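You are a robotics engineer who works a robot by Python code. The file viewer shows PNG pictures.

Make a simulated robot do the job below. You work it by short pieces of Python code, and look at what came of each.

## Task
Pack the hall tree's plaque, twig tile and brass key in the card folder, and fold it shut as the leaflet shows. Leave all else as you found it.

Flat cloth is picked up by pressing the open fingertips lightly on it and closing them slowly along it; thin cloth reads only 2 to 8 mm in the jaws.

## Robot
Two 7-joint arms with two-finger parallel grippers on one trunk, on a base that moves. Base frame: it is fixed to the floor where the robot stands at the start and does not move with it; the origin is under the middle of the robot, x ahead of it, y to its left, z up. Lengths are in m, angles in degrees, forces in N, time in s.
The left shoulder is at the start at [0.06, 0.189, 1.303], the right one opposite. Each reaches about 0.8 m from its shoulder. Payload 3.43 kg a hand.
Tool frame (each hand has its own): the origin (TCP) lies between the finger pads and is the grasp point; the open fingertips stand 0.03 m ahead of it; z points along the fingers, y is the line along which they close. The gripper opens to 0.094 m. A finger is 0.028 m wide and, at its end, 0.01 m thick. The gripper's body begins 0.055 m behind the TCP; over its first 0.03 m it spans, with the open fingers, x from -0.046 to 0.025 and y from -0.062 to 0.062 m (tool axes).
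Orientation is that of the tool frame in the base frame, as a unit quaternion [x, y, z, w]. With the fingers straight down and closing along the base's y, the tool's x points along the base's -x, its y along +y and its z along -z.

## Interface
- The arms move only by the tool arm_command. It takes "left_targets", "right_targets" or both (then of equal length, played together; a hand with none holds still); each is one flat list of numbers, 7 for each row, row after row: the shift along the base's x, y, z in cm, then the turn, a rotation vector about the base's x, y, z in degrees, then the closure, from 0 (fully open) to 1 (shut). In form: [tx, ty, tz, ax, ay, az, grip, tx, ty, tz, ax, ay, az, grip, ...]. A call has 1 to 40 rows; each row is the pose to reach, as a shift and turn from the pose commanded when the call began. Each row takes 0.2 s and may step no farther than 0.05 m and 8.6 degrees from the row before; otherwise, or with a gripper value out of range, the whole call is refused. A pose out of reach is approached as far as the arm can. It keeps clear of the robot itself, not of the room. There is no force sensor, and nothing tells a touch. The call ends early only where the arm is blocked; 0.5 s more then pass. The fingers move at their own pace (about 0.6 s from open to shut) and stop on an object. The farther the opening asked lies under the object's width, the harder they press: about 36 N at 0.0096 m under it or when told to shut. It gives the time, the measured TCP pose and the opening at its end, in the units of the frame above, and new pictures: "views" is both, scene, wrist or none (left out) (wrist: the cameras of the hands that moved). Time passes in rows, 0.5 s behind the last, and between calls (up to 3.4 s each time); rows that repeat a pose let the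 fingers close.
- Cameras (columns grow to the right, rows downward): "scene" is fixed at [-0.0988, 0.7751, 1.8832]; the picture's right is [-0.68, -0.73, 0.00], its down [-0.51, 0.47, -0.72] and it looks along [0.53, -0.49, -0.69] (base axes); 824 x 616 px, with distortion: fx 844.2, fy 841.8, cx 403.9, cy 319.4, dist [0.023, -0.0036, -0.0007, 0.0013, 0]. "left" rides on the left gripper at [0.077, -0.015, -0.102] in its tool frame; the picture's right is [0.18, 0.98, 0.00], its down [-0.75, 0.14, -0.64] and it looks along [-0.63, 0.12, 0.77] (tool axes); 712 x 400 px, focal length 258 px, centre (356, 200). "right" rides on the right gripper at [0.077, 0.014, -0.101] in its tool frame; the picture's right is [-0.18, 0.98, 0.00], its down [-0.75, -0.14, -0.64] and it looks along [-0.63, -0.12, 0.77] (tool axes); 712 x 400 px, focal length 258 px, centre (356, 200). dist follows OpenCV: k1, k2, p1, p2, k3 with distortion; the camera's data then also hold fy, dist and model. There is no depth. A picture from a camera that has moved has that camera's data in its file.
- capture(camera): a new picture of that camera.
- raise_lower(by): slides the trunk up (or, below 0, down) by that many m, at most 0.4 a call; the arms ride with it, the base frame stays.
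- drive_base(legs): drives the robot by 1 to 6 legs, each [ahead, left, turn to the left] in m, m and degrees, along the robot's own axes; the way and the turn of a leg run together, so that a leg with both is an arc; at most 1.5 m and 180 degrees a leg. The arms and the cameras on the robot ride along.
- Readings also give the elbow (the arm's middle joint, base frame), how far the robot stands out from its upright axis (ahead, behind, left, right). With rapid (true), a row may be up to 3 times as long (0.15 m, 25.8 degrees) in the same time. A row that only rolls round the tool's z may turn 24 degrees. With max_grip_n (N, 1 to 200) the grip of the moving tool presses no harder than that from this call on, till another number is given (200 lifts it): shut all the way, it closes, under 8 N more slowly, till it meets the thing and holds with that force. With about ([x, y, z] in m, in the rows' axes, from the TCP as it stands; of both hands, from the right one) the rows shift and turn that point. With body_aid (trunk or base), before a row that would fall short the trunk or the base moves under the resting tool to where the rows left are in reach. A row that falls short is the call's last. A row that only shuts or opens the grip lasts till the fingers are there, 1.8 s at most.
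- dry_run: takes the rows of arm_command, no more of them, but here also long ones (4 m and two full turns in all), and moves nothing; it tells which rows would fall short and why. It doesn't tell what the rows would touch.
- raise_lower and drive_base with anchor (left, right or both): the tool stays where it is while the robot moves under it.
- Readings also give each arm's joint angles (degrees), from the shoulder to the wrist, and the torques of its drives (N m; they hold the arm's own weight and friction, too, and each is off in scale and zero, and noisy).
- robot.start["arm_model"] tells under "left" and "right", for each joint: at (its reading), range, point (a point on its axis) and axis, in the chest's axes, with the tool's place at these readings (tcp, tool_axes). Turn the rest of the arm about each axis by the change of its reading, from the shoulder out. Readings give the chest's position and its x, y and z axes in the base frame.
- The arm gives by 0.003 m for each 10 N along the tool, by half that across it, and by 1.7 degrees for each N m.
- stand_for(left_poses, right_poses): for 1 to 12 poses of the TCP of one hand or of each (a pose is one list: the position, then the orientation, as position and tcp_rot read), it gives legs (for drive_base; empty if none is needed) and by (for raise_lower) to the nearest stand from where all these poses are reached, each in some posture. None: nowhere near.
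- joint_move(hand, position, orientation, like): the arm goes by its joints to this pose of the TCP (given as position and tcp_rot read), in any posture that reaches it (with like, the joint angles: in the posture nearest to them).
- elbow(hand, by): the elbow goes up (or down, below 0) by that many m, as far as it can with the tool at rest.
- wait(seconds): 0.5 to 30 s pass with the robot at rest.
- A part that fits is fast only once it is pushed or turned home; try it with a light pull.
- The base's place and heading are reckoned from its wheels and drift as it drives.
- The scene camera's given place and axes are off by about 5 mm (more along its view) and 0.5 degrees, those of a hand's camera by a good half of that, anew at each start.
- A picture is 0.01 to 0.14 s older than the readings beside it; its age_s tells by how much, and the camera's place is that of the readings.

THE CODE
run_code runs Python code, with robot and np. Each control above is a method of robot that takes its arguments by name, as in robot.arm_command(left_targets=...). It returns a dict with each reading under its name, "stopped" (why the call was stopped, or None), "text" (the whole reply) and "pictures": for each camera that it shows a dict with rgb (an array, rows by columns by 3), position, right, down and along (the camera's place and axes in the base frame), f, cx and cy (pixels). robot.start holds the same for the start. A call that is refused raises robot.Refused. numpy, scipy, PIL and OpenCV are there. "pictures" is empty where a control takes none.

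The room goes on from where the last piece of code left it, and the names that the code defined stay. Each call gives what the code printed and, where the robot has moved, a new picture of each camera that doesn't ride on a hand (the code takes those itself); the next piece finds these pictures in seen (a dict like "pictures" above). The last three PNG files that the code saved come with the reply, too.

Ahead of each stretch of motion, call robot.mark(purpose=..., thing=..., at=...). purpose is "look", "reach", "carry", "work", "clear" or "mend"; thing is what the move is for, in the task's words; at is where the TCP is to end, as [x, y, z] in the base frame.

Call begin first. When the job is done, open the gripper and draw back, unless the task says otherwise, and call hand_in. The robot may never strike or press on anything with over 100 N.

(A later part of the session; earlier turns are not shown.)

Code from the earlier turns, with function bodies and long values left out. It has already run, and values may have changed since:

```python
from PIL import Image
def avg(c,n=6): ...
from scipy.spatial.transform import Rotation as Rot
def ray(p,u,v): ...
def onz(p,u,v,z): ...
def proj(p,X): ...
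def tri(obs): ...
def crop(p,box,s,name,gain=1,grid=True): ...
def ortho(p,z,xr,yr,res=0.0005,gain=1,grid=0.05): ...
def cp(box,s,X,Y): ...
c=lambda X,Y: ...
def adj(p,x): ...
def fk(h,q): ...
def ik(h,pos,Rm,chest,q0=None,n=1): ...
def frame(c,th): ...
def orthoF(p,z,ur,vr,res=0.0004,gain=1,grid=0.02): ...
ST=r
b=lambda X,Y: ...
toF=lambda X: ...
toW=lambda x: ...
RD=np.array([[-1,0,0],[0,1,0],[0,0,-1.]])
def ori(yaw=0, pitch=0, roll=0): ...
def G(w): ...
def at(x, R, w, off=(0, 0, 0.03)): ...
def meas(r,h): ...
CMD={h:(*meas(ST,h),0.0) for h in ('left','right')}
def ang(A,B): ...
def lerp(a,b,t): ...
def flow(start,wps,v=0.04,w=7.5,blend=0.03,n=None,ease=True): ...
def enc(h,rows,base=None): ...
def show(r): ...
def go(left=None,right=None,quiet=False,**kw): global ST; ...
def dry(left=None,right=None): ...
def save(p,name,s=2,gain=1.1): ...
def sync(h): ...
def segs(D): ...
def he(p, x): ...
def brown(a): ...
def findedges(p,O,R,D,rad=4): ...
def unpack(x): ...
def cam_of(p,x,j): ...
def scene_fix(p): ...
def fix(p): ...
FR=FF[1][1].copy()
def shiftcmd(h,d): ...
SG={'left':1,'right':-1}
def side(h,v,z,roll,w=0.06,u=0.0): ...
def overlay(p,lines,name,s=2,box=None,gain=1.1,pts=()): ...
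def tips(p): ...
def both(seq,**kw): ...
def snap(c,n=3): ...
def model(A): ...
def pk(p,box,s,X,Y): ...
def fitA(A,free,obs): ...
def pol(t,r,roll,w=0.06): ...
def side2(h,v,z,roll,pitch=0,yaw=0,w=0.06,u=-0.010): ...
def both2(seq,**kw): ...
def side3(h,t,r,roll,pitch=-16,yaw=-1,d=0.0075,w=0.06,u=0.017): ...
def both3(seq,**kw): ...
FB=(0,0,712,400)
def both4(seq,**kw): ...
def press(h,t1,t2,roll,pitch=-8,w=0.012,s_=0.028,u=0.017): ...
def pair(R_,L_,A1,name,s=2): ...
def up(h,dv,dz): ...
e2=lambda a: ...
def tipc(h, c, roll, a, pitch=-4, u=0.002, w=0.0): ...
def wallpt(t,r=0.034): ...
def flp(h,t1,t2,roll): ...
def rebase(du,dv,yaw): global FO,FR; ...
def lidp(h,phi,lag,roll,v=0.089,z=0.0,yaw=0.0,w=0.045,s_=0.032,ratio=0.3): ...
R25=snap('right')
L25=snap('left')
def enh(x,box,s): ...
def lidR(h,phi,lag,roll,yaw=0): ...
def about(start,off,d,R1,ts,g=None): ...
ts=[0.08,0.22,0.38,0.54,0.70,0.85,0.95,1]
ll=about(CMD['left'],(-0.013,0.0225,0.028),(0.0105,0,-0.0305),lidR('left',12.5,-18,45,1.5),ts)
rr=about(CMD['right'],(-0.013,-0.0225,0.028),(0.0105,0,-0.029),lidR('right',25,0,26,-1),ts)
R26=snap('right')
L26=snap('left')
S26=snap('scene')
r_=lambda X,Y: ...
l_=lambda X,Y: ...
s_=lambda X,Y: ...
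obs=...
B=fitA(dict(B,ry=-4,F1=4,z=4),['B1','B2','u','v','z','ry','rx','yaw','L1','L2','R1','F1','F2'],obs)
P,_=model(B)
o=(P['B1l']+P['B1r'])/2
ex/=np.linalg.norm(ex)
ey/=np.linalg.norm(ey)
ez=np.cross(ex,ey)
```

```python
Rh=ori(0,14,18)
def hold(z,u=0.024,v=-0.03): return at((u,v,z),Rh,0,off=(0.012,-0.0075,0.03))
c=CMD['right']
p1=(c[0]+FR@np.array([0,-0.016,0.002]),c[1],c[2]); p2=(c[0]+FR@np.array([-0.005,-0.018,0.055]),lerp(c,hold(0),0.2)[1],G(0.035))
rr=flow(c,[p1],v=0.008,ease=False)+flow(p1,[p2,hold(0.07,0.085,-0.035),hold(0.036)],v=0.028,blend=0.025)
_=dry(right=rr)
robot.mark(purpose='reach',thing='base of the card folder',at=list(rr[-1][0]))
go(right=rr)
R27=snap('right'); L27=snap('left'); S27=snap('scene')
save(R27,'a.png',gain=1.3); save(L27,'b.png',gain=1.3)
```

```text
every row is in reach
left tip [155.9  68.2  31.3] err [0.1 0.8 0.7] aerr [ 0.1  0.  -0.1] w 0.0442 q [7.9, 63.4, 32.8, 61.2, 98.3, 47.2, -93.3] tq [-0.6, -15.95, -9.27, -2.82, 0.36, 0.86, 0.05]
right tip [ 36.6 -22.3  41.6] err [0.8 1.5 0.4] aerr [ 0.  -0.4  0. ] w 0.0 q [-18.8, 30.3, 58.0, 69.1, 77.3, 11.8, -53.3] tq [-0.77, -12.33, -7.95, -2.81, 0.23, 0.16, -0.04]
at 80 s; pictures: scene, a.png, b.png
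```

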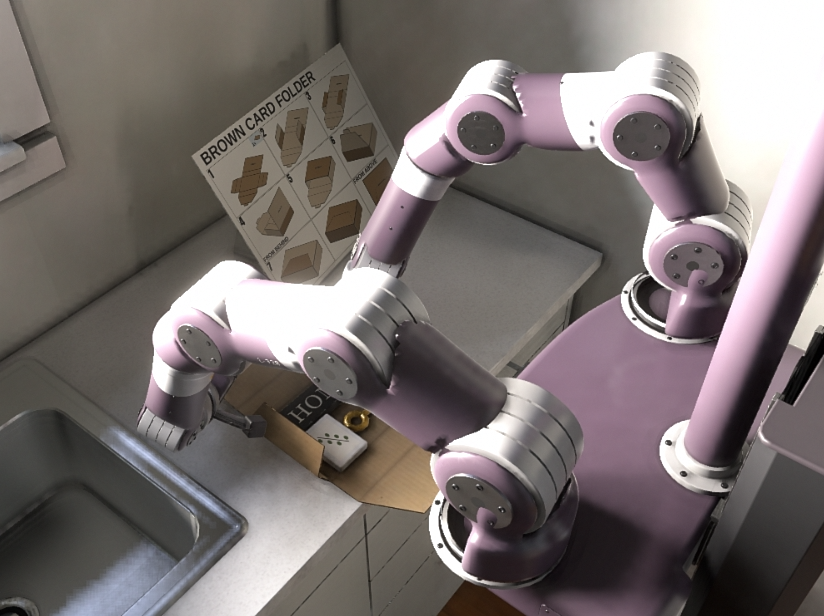

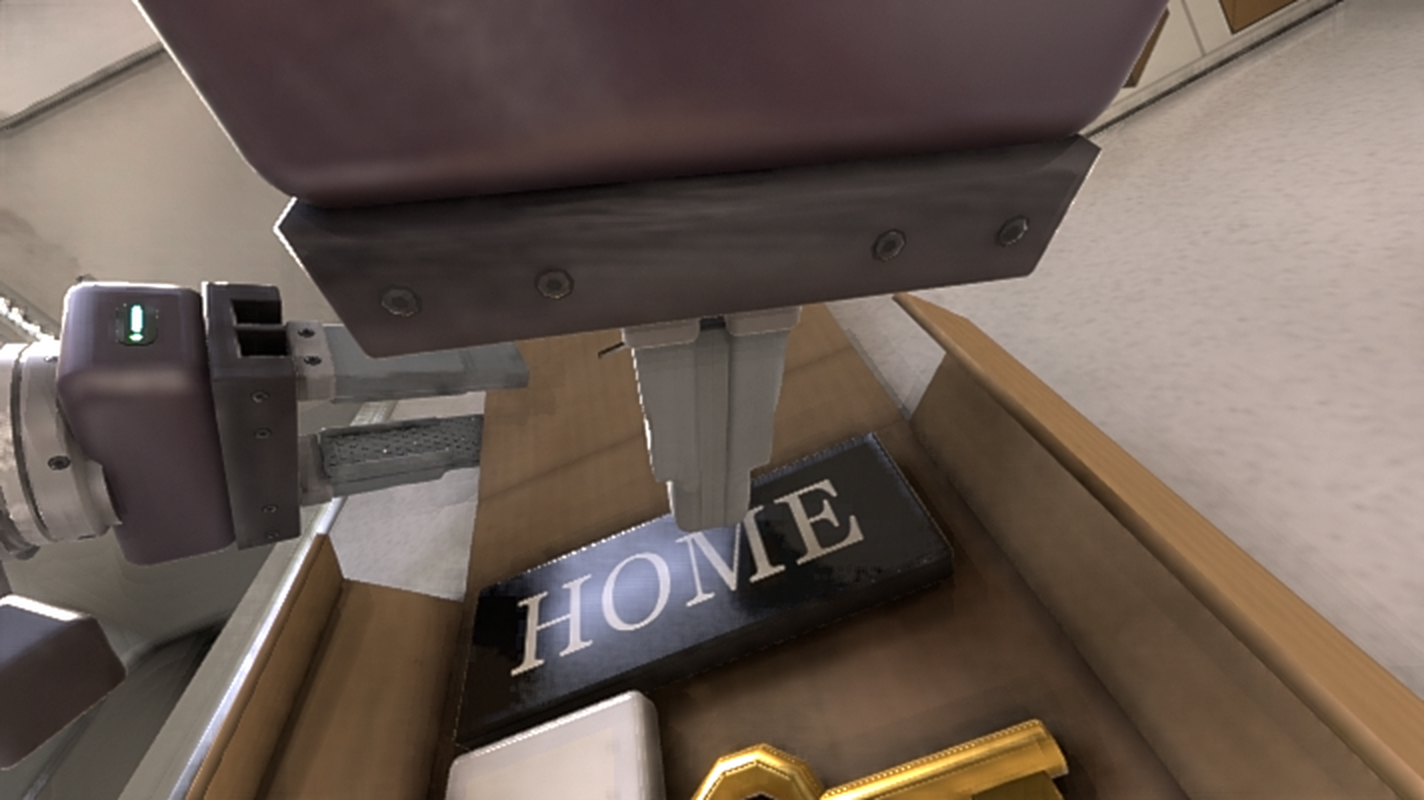

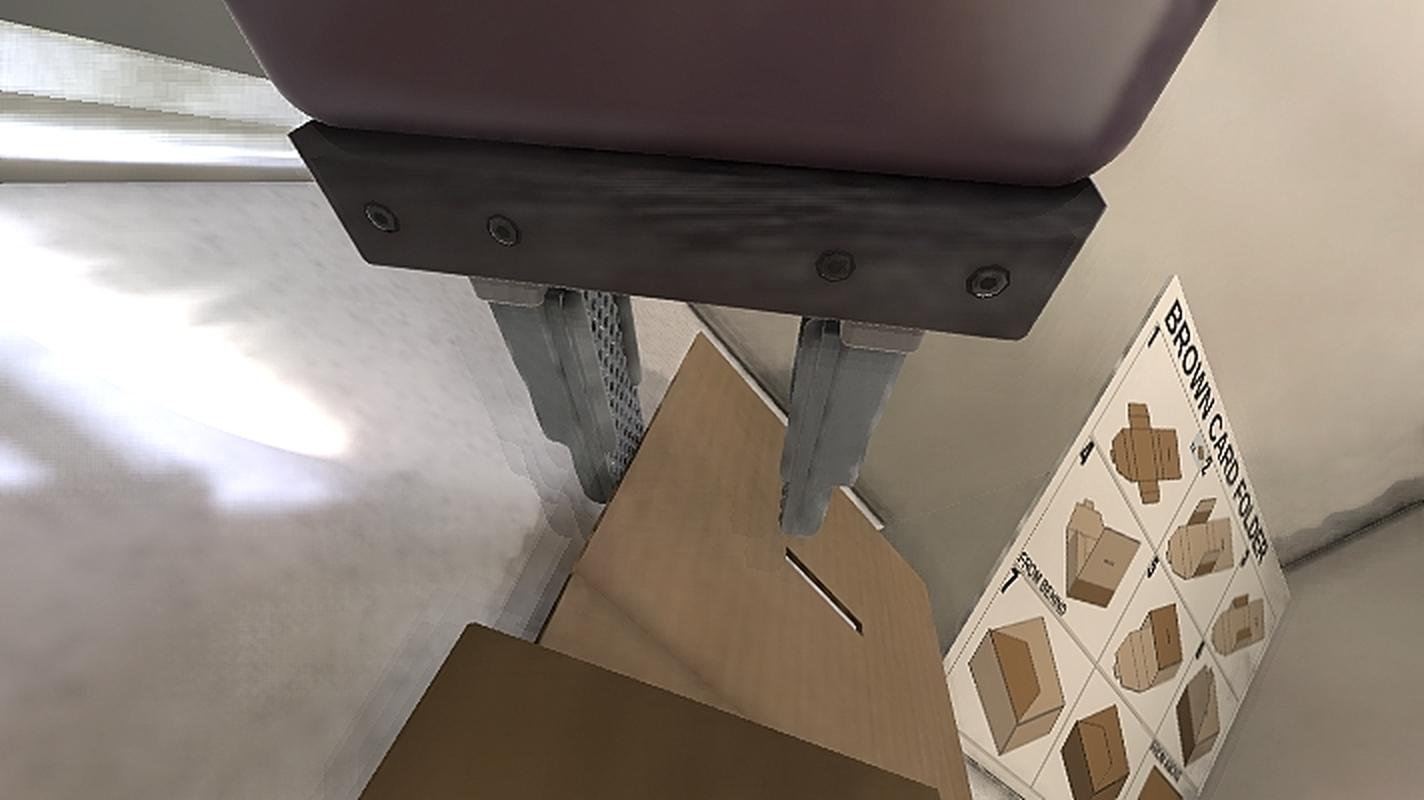

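```python
rr=[hold(z) for z in (0.029,0.023,0.018,0.0145,0.012,0.0108)]
c=CMD['left']; ll=about(c,(0.013,0.0225,0.022),(0,-0.002,0),lidR('left',12.5,-18,49,1.5),[0.1,0.3,0.5,0.7,0.9,1])
_=dry(ll,rr)
robot.mark(purpose='work',thing='base of the card folder',at=list(rr[-1][0]))
go(ll,rr)
R28=snap('right'); L28=snap('left'); S28=snap('scene')
save(R28,'a.png',gain=1.3); save(L28,'b.png',gain=1.3); Image.fromarray(enh(S28,(160,290,460,530),4)).save('c.png')
```

```text
every row is in reach
left tip [156.3  65.   33.2] err [ 0.5 -1.5  1.6] aerr [ 0.4 -0.2  0.2] w 0.0442 q [8.9, 66.0, 31.8, 59.3, 97.4, 51.0, -91.9] tq [-0.6, -15.67, -8.3, -2.63, 0.44, 0.81, 0.06]
right tip [ 35.9 -23.1  20.1] err [0.1 0.7 4.2] aerr [-0.1 -0.4 -0. ] w 0.0 q [-18.7, 32.4, 62.5, 62.9, 79.5, 11.8, -55.6] tq [-1.7, -7.91, -4.19, -0.81, 0.17, 0.08, -0.06]
at 82 s; pictures: scene, a.png, b.png, c.png
```

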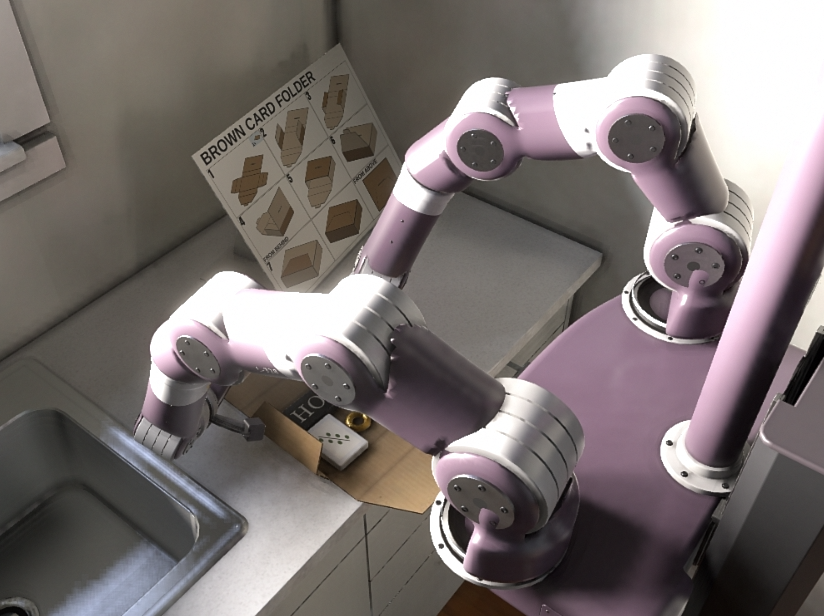

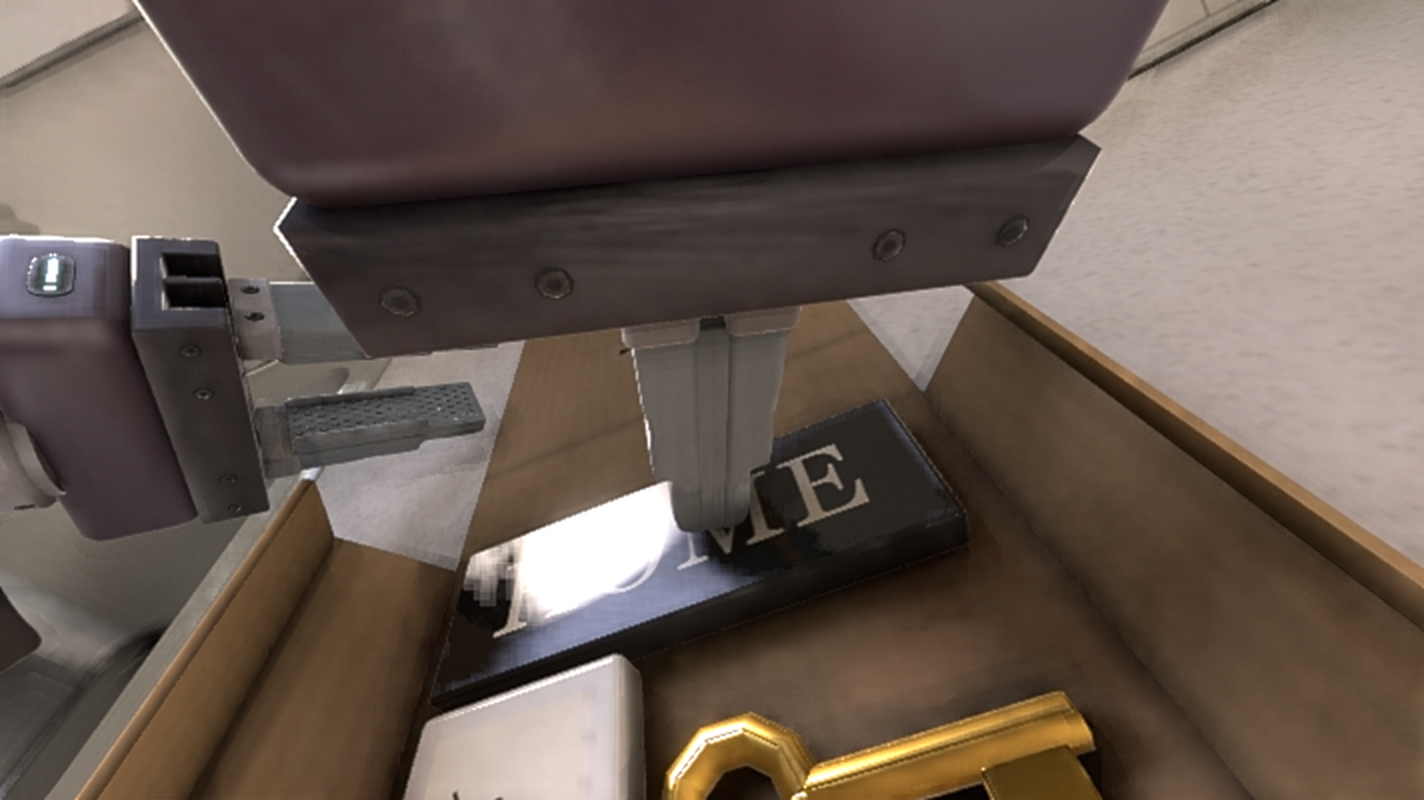

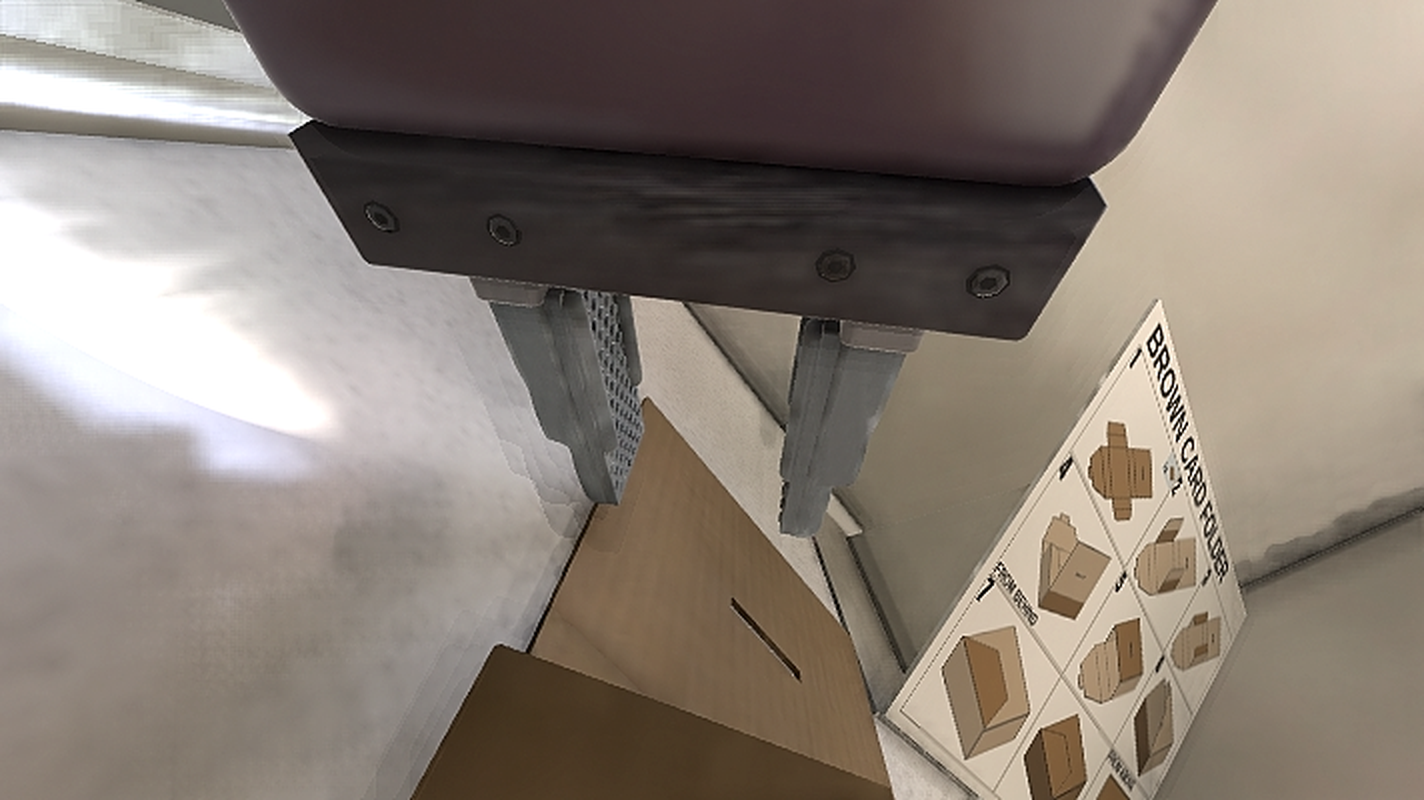

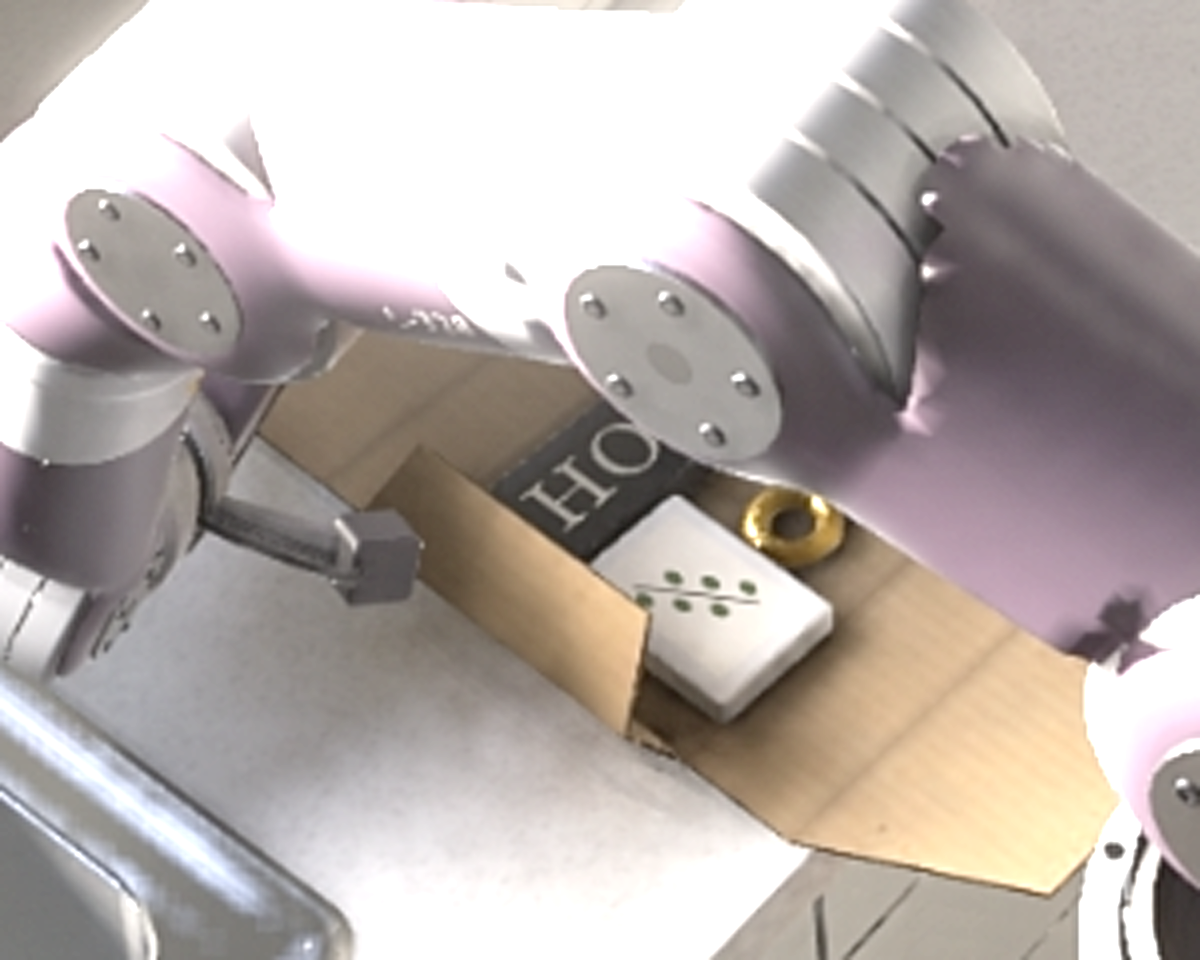

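```python
r_=lambda X,Y:pk(R28,FB,2,X,Y); l_=lambda X,Y:pk(L28,FB,2,X,Y); s_=lambda X,Y:pk(S28,(160,290,460,530),4,X,Y)
obs=[('L0b',r_(455,570)),('L1b',r_(334,537)),('L2b',r_(316,481)),('R0b',r_(927,390)),('R1b',r_(977,296)),
('B2l',l_(646,397)),('S1l',l_(733,597)),('S0l',l_(729,603)),('S1r',l_(801,672)),('S0r',l_(798,681)),('B1l',l_(551,612)),('L1b',l_(497,645)),
('L2f',s_(650,614)),('L1f',s_(627,736)),('L2b',s_(419,446)),('F1l',s_(783,840)),('F2l',s_(1051,893)),('F0l',s_(673,757))]
B=fitA(dict(B,ry=0,rx=0,F1=0,F2=0,z=-1,B1=0,B2=3),['B1','B2','u','v','z','yaw','L1','L2','R1'],obs)
overlay(S28,model(B)[1],'c.png',4,(160,290,460,530),gain=1.4); overlay(R28,model(B)[1],'a.png',2,gain=1.3); overlay(L28,model(B)[1],'b.png',2,gain=1.3)
```

```text
{'B1': 2.9, 'B2': -2.3, 'u': -6.5, 'v': -7.0, 'z': -1.2, 'yaw': -2.7, 'L1': 60.1, 'L2': 73.0, 'R1': 63.3} res [-1.2 -0.4 -0.3  1.9 -0.4  2.6 -0.5 -3.5 -0.4  8.5 -1.2  0.8  1.5  0.9
 -0.4 -1.9  1.5  0.5 -0.8 -1.4  1.3  3.8  2.  -2.1 -0.5 -0.3 -1.6 -0.3
  0.7 -1.4 -0.1  1.  -2.1  2.7  1.4  1.3]
at 82 s; pictures: c.png, a.png, b.png
```

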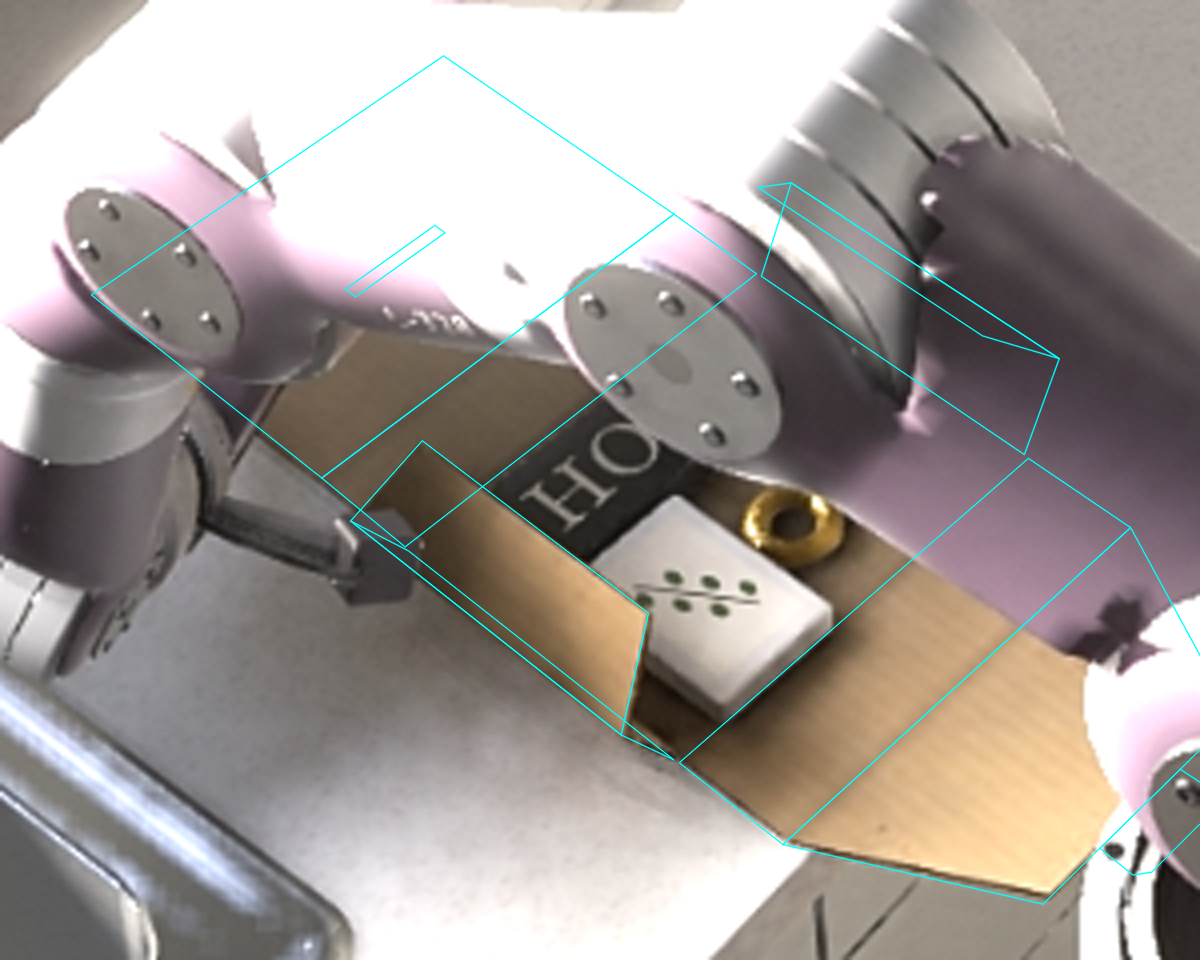

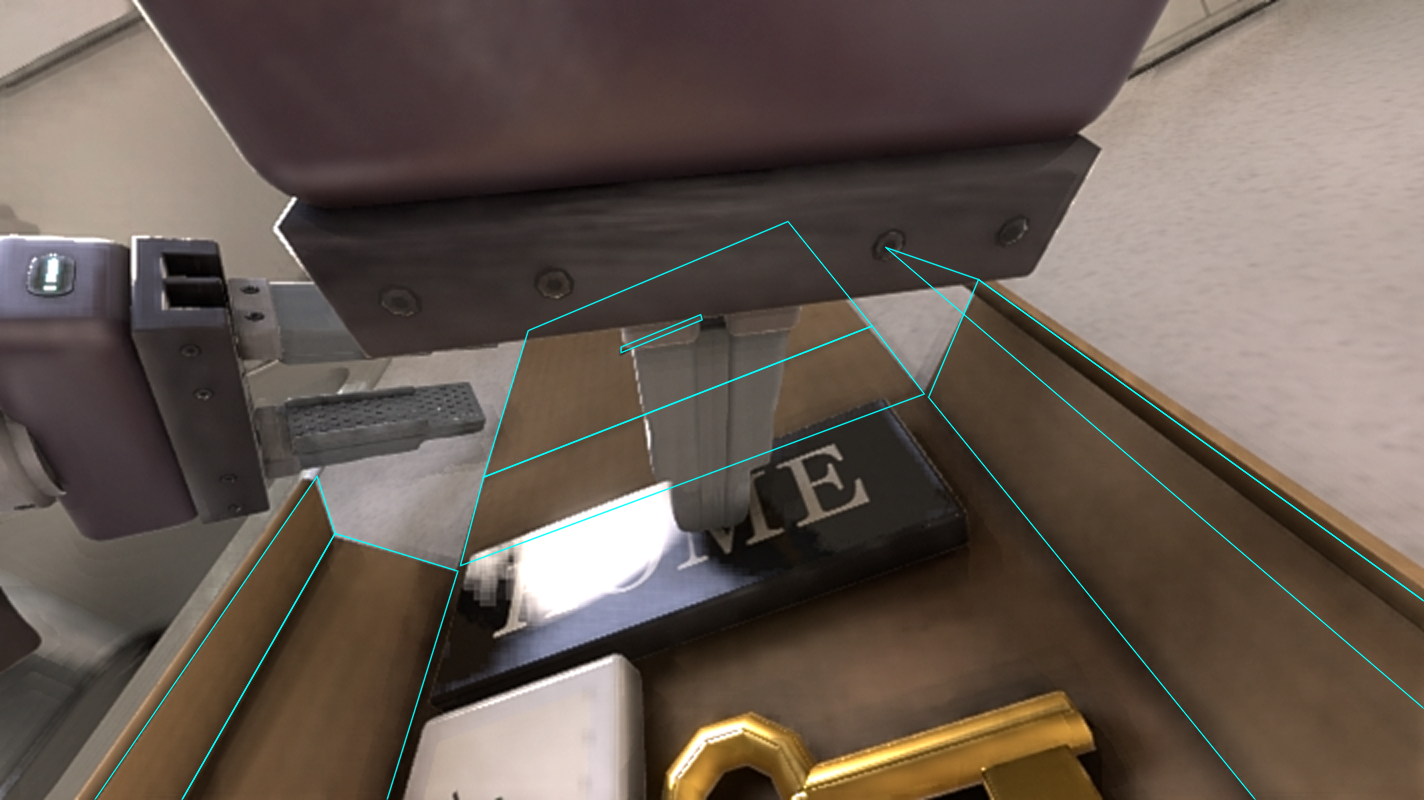

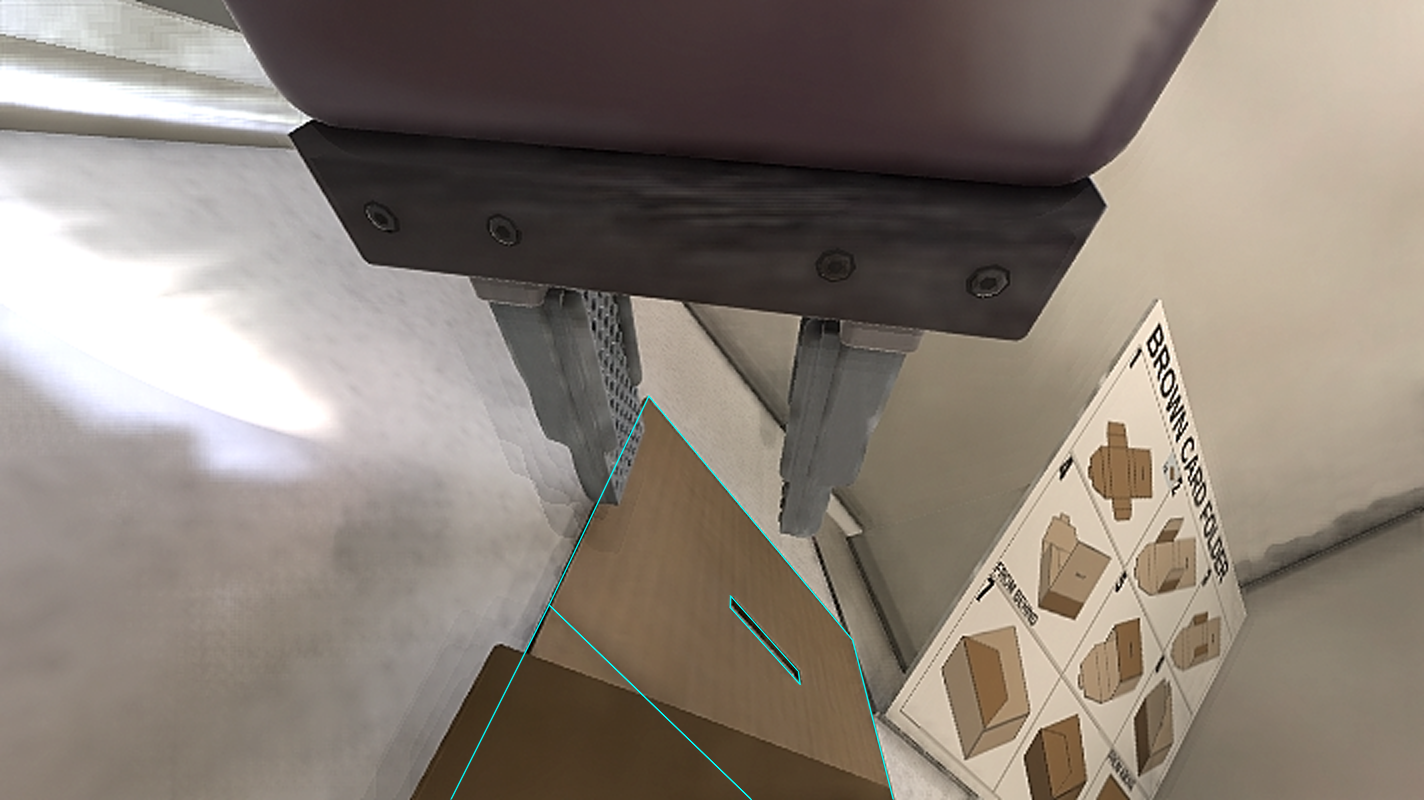

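```python
rebase(-6.5,-7.0,-2.7)
A=dict(L1=60,R1=62,L2=72,R2=72,z=-1)
def lidf(u,v,z,phi,lag,roll,yaw,w=0.045,off=(-0.013,0,0)):
    return at((u,v,z),lidR('left',phi,lag,roll,yaw),w,off=(off[0],w/2+off[1],0.03-off[2]))
t=lidf(0.173,0.099,0.008,0,0,4,-2)
mid=lerp(CMD['left'],t,0.5); mid=(mid[0]+[0,0,0.008],mid[1],mid[2])
ll=flow(CMD['left'],[mid,t],v=0.02,w=7,blend=0.01)
_=dry(ll)
robot.mark(purpose='mend',thing='lid of the card folder',at=list(t[0]))
go(ll)
R29=snap('right'); L29=snap('left')
overlay(R29,model(A)[1],'a.png',2,gain=1.3); overlay(L29,model(A)[1],'b.png',2,gain=1.3,pts=tips(L29))
```

```text
every row is in reach
left tip [159.5  77.9  11.5] err [0.3 0.7 1.9] aerr [ 0.2 -0.  -0.2] w 0.0442 q [-9.3, 82.1, -1.6, 51.3, 5.1, 47.9, 0.2] tq [-0.63, -17.92, -9.77, -3.94, 0.05, 0.01, 0.08]
right tip [ 43.1 -14.1  20.3] err [0.  0.7 4.3] aerr [ 0.  -0.4  0. ] w 0.0 q [-18.8, 32.3, 62.6, 62.8, 79.7, 11.8, -55.7] tq [-1.22, -8.29, -4.23, -0.42, 0.07, -0.05, -0.07]
at 84 s; pictures: scene, a.png, b.png
```

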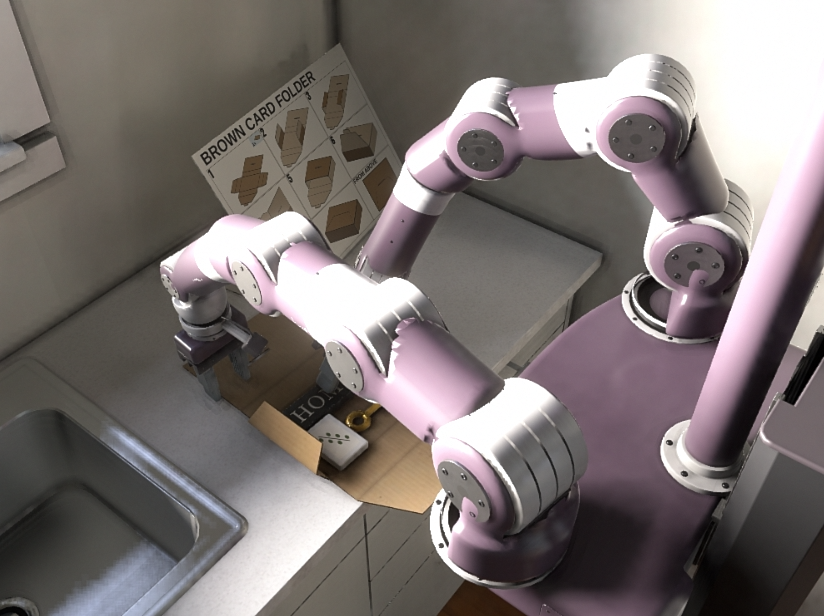

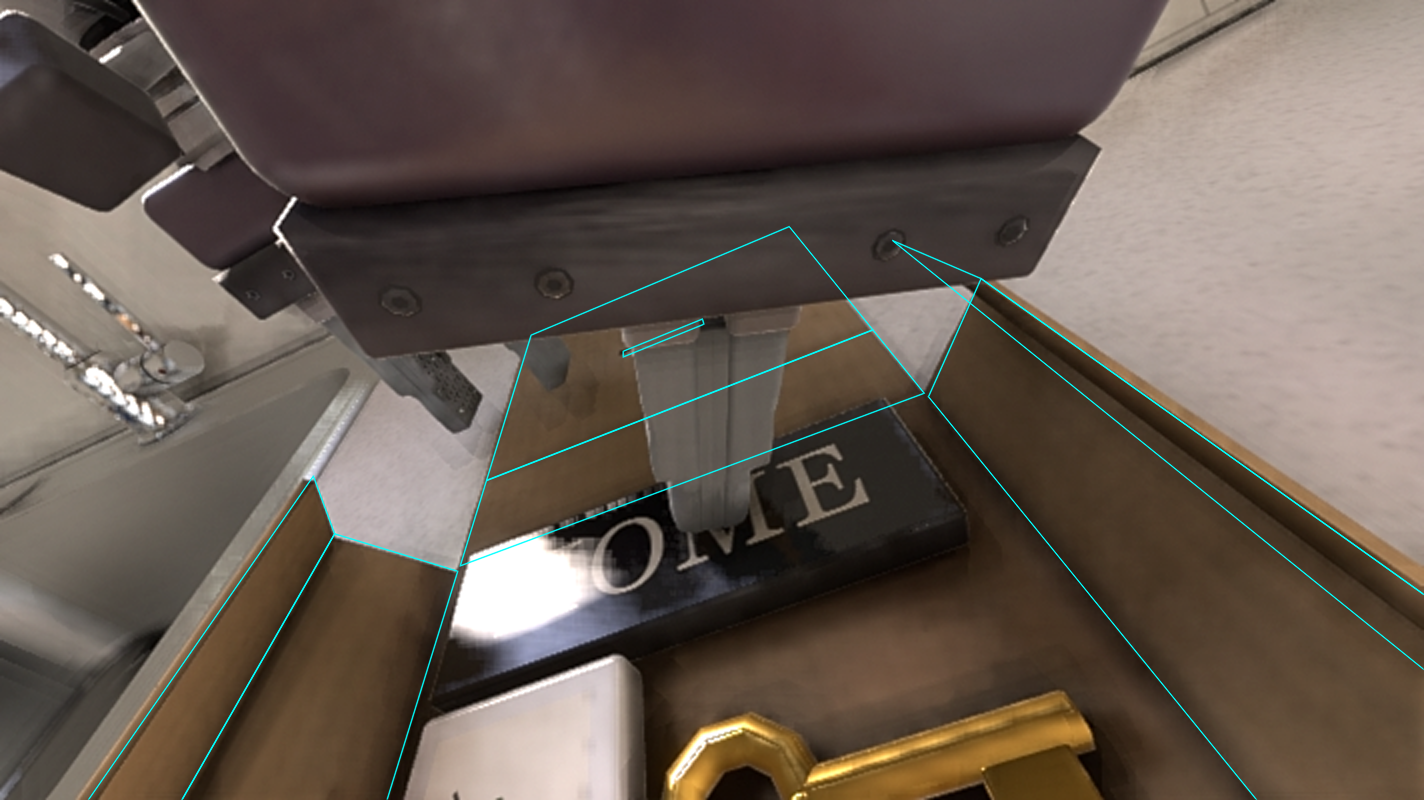

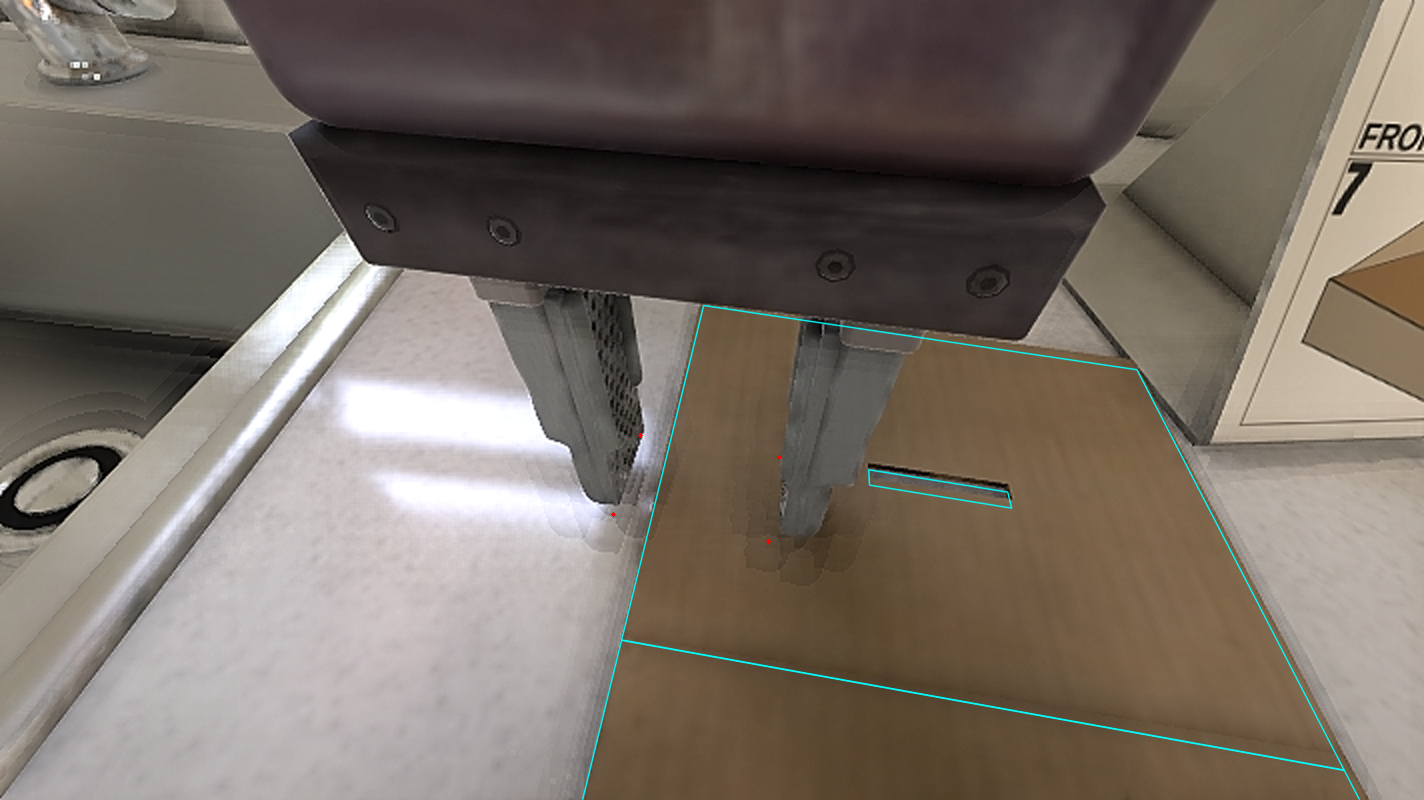

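```python
ps=snap('scene'); pl=snap('left'); pr=snap('right')
P_,PAN=model(A)
save(ps,'s.png',2)
overlay(pl,PAN,'l.png',2,pts=tips(pl))
overlay(pr,PAN,'r.png',2,pts=tips(pr))
print(ps['r']['text'])
```

```text
time: 84.3
left_position: [0.7003, 0.4011, 0.9541]
left_tcp_rot: [-0.029, 0.999, -0.033, 0.001]
left_width: 0.0442
left_joint angles: [-9.3, 82.1, -1.6, 51.3, 5.1, 47.9, 0.2]
left_joint torques: [-0.63, -17.92, -9.77, -3.94, 0.05, 0.01, 0.08]
left_elbow: [0.4718, 0.4136, 1.3154]
right_position: [0.5874, 0.2864, 0.9606]
right_tcp_rot: [-0.052, 0.979, 0.164, 0.112]
right_width: 0.0
right_joint angles: [-18.8, 32.3, 62.6, 62.8, 79.7, 11.8, -55.7]
right_joint torques: [-1.22, -8.29, -4.23, -0.42, 0.07, -0.05, -0.07]
right_elbow: [0.4254, 0.1544, 1.3854]
left joints allow a turn about the tool's z of: [170.0, -170.0]
trunk travel left (down, up): [-0.873, 0.117]
robot x, y, heading: [0.1236, 0.2196, 8.9]
stands out: [0.646, 0.256, 0.264, 0.272]
chest position: [0.1272, 0.2202, 1.3003]
chest axes: [[0.9876, 0.1571, -0.0017], [-0.1571, 0.9876, -0.0002], [0.0017, 0.0004, 1.0]]
at 84 s; pictures: s.png, l.png, r.png
```

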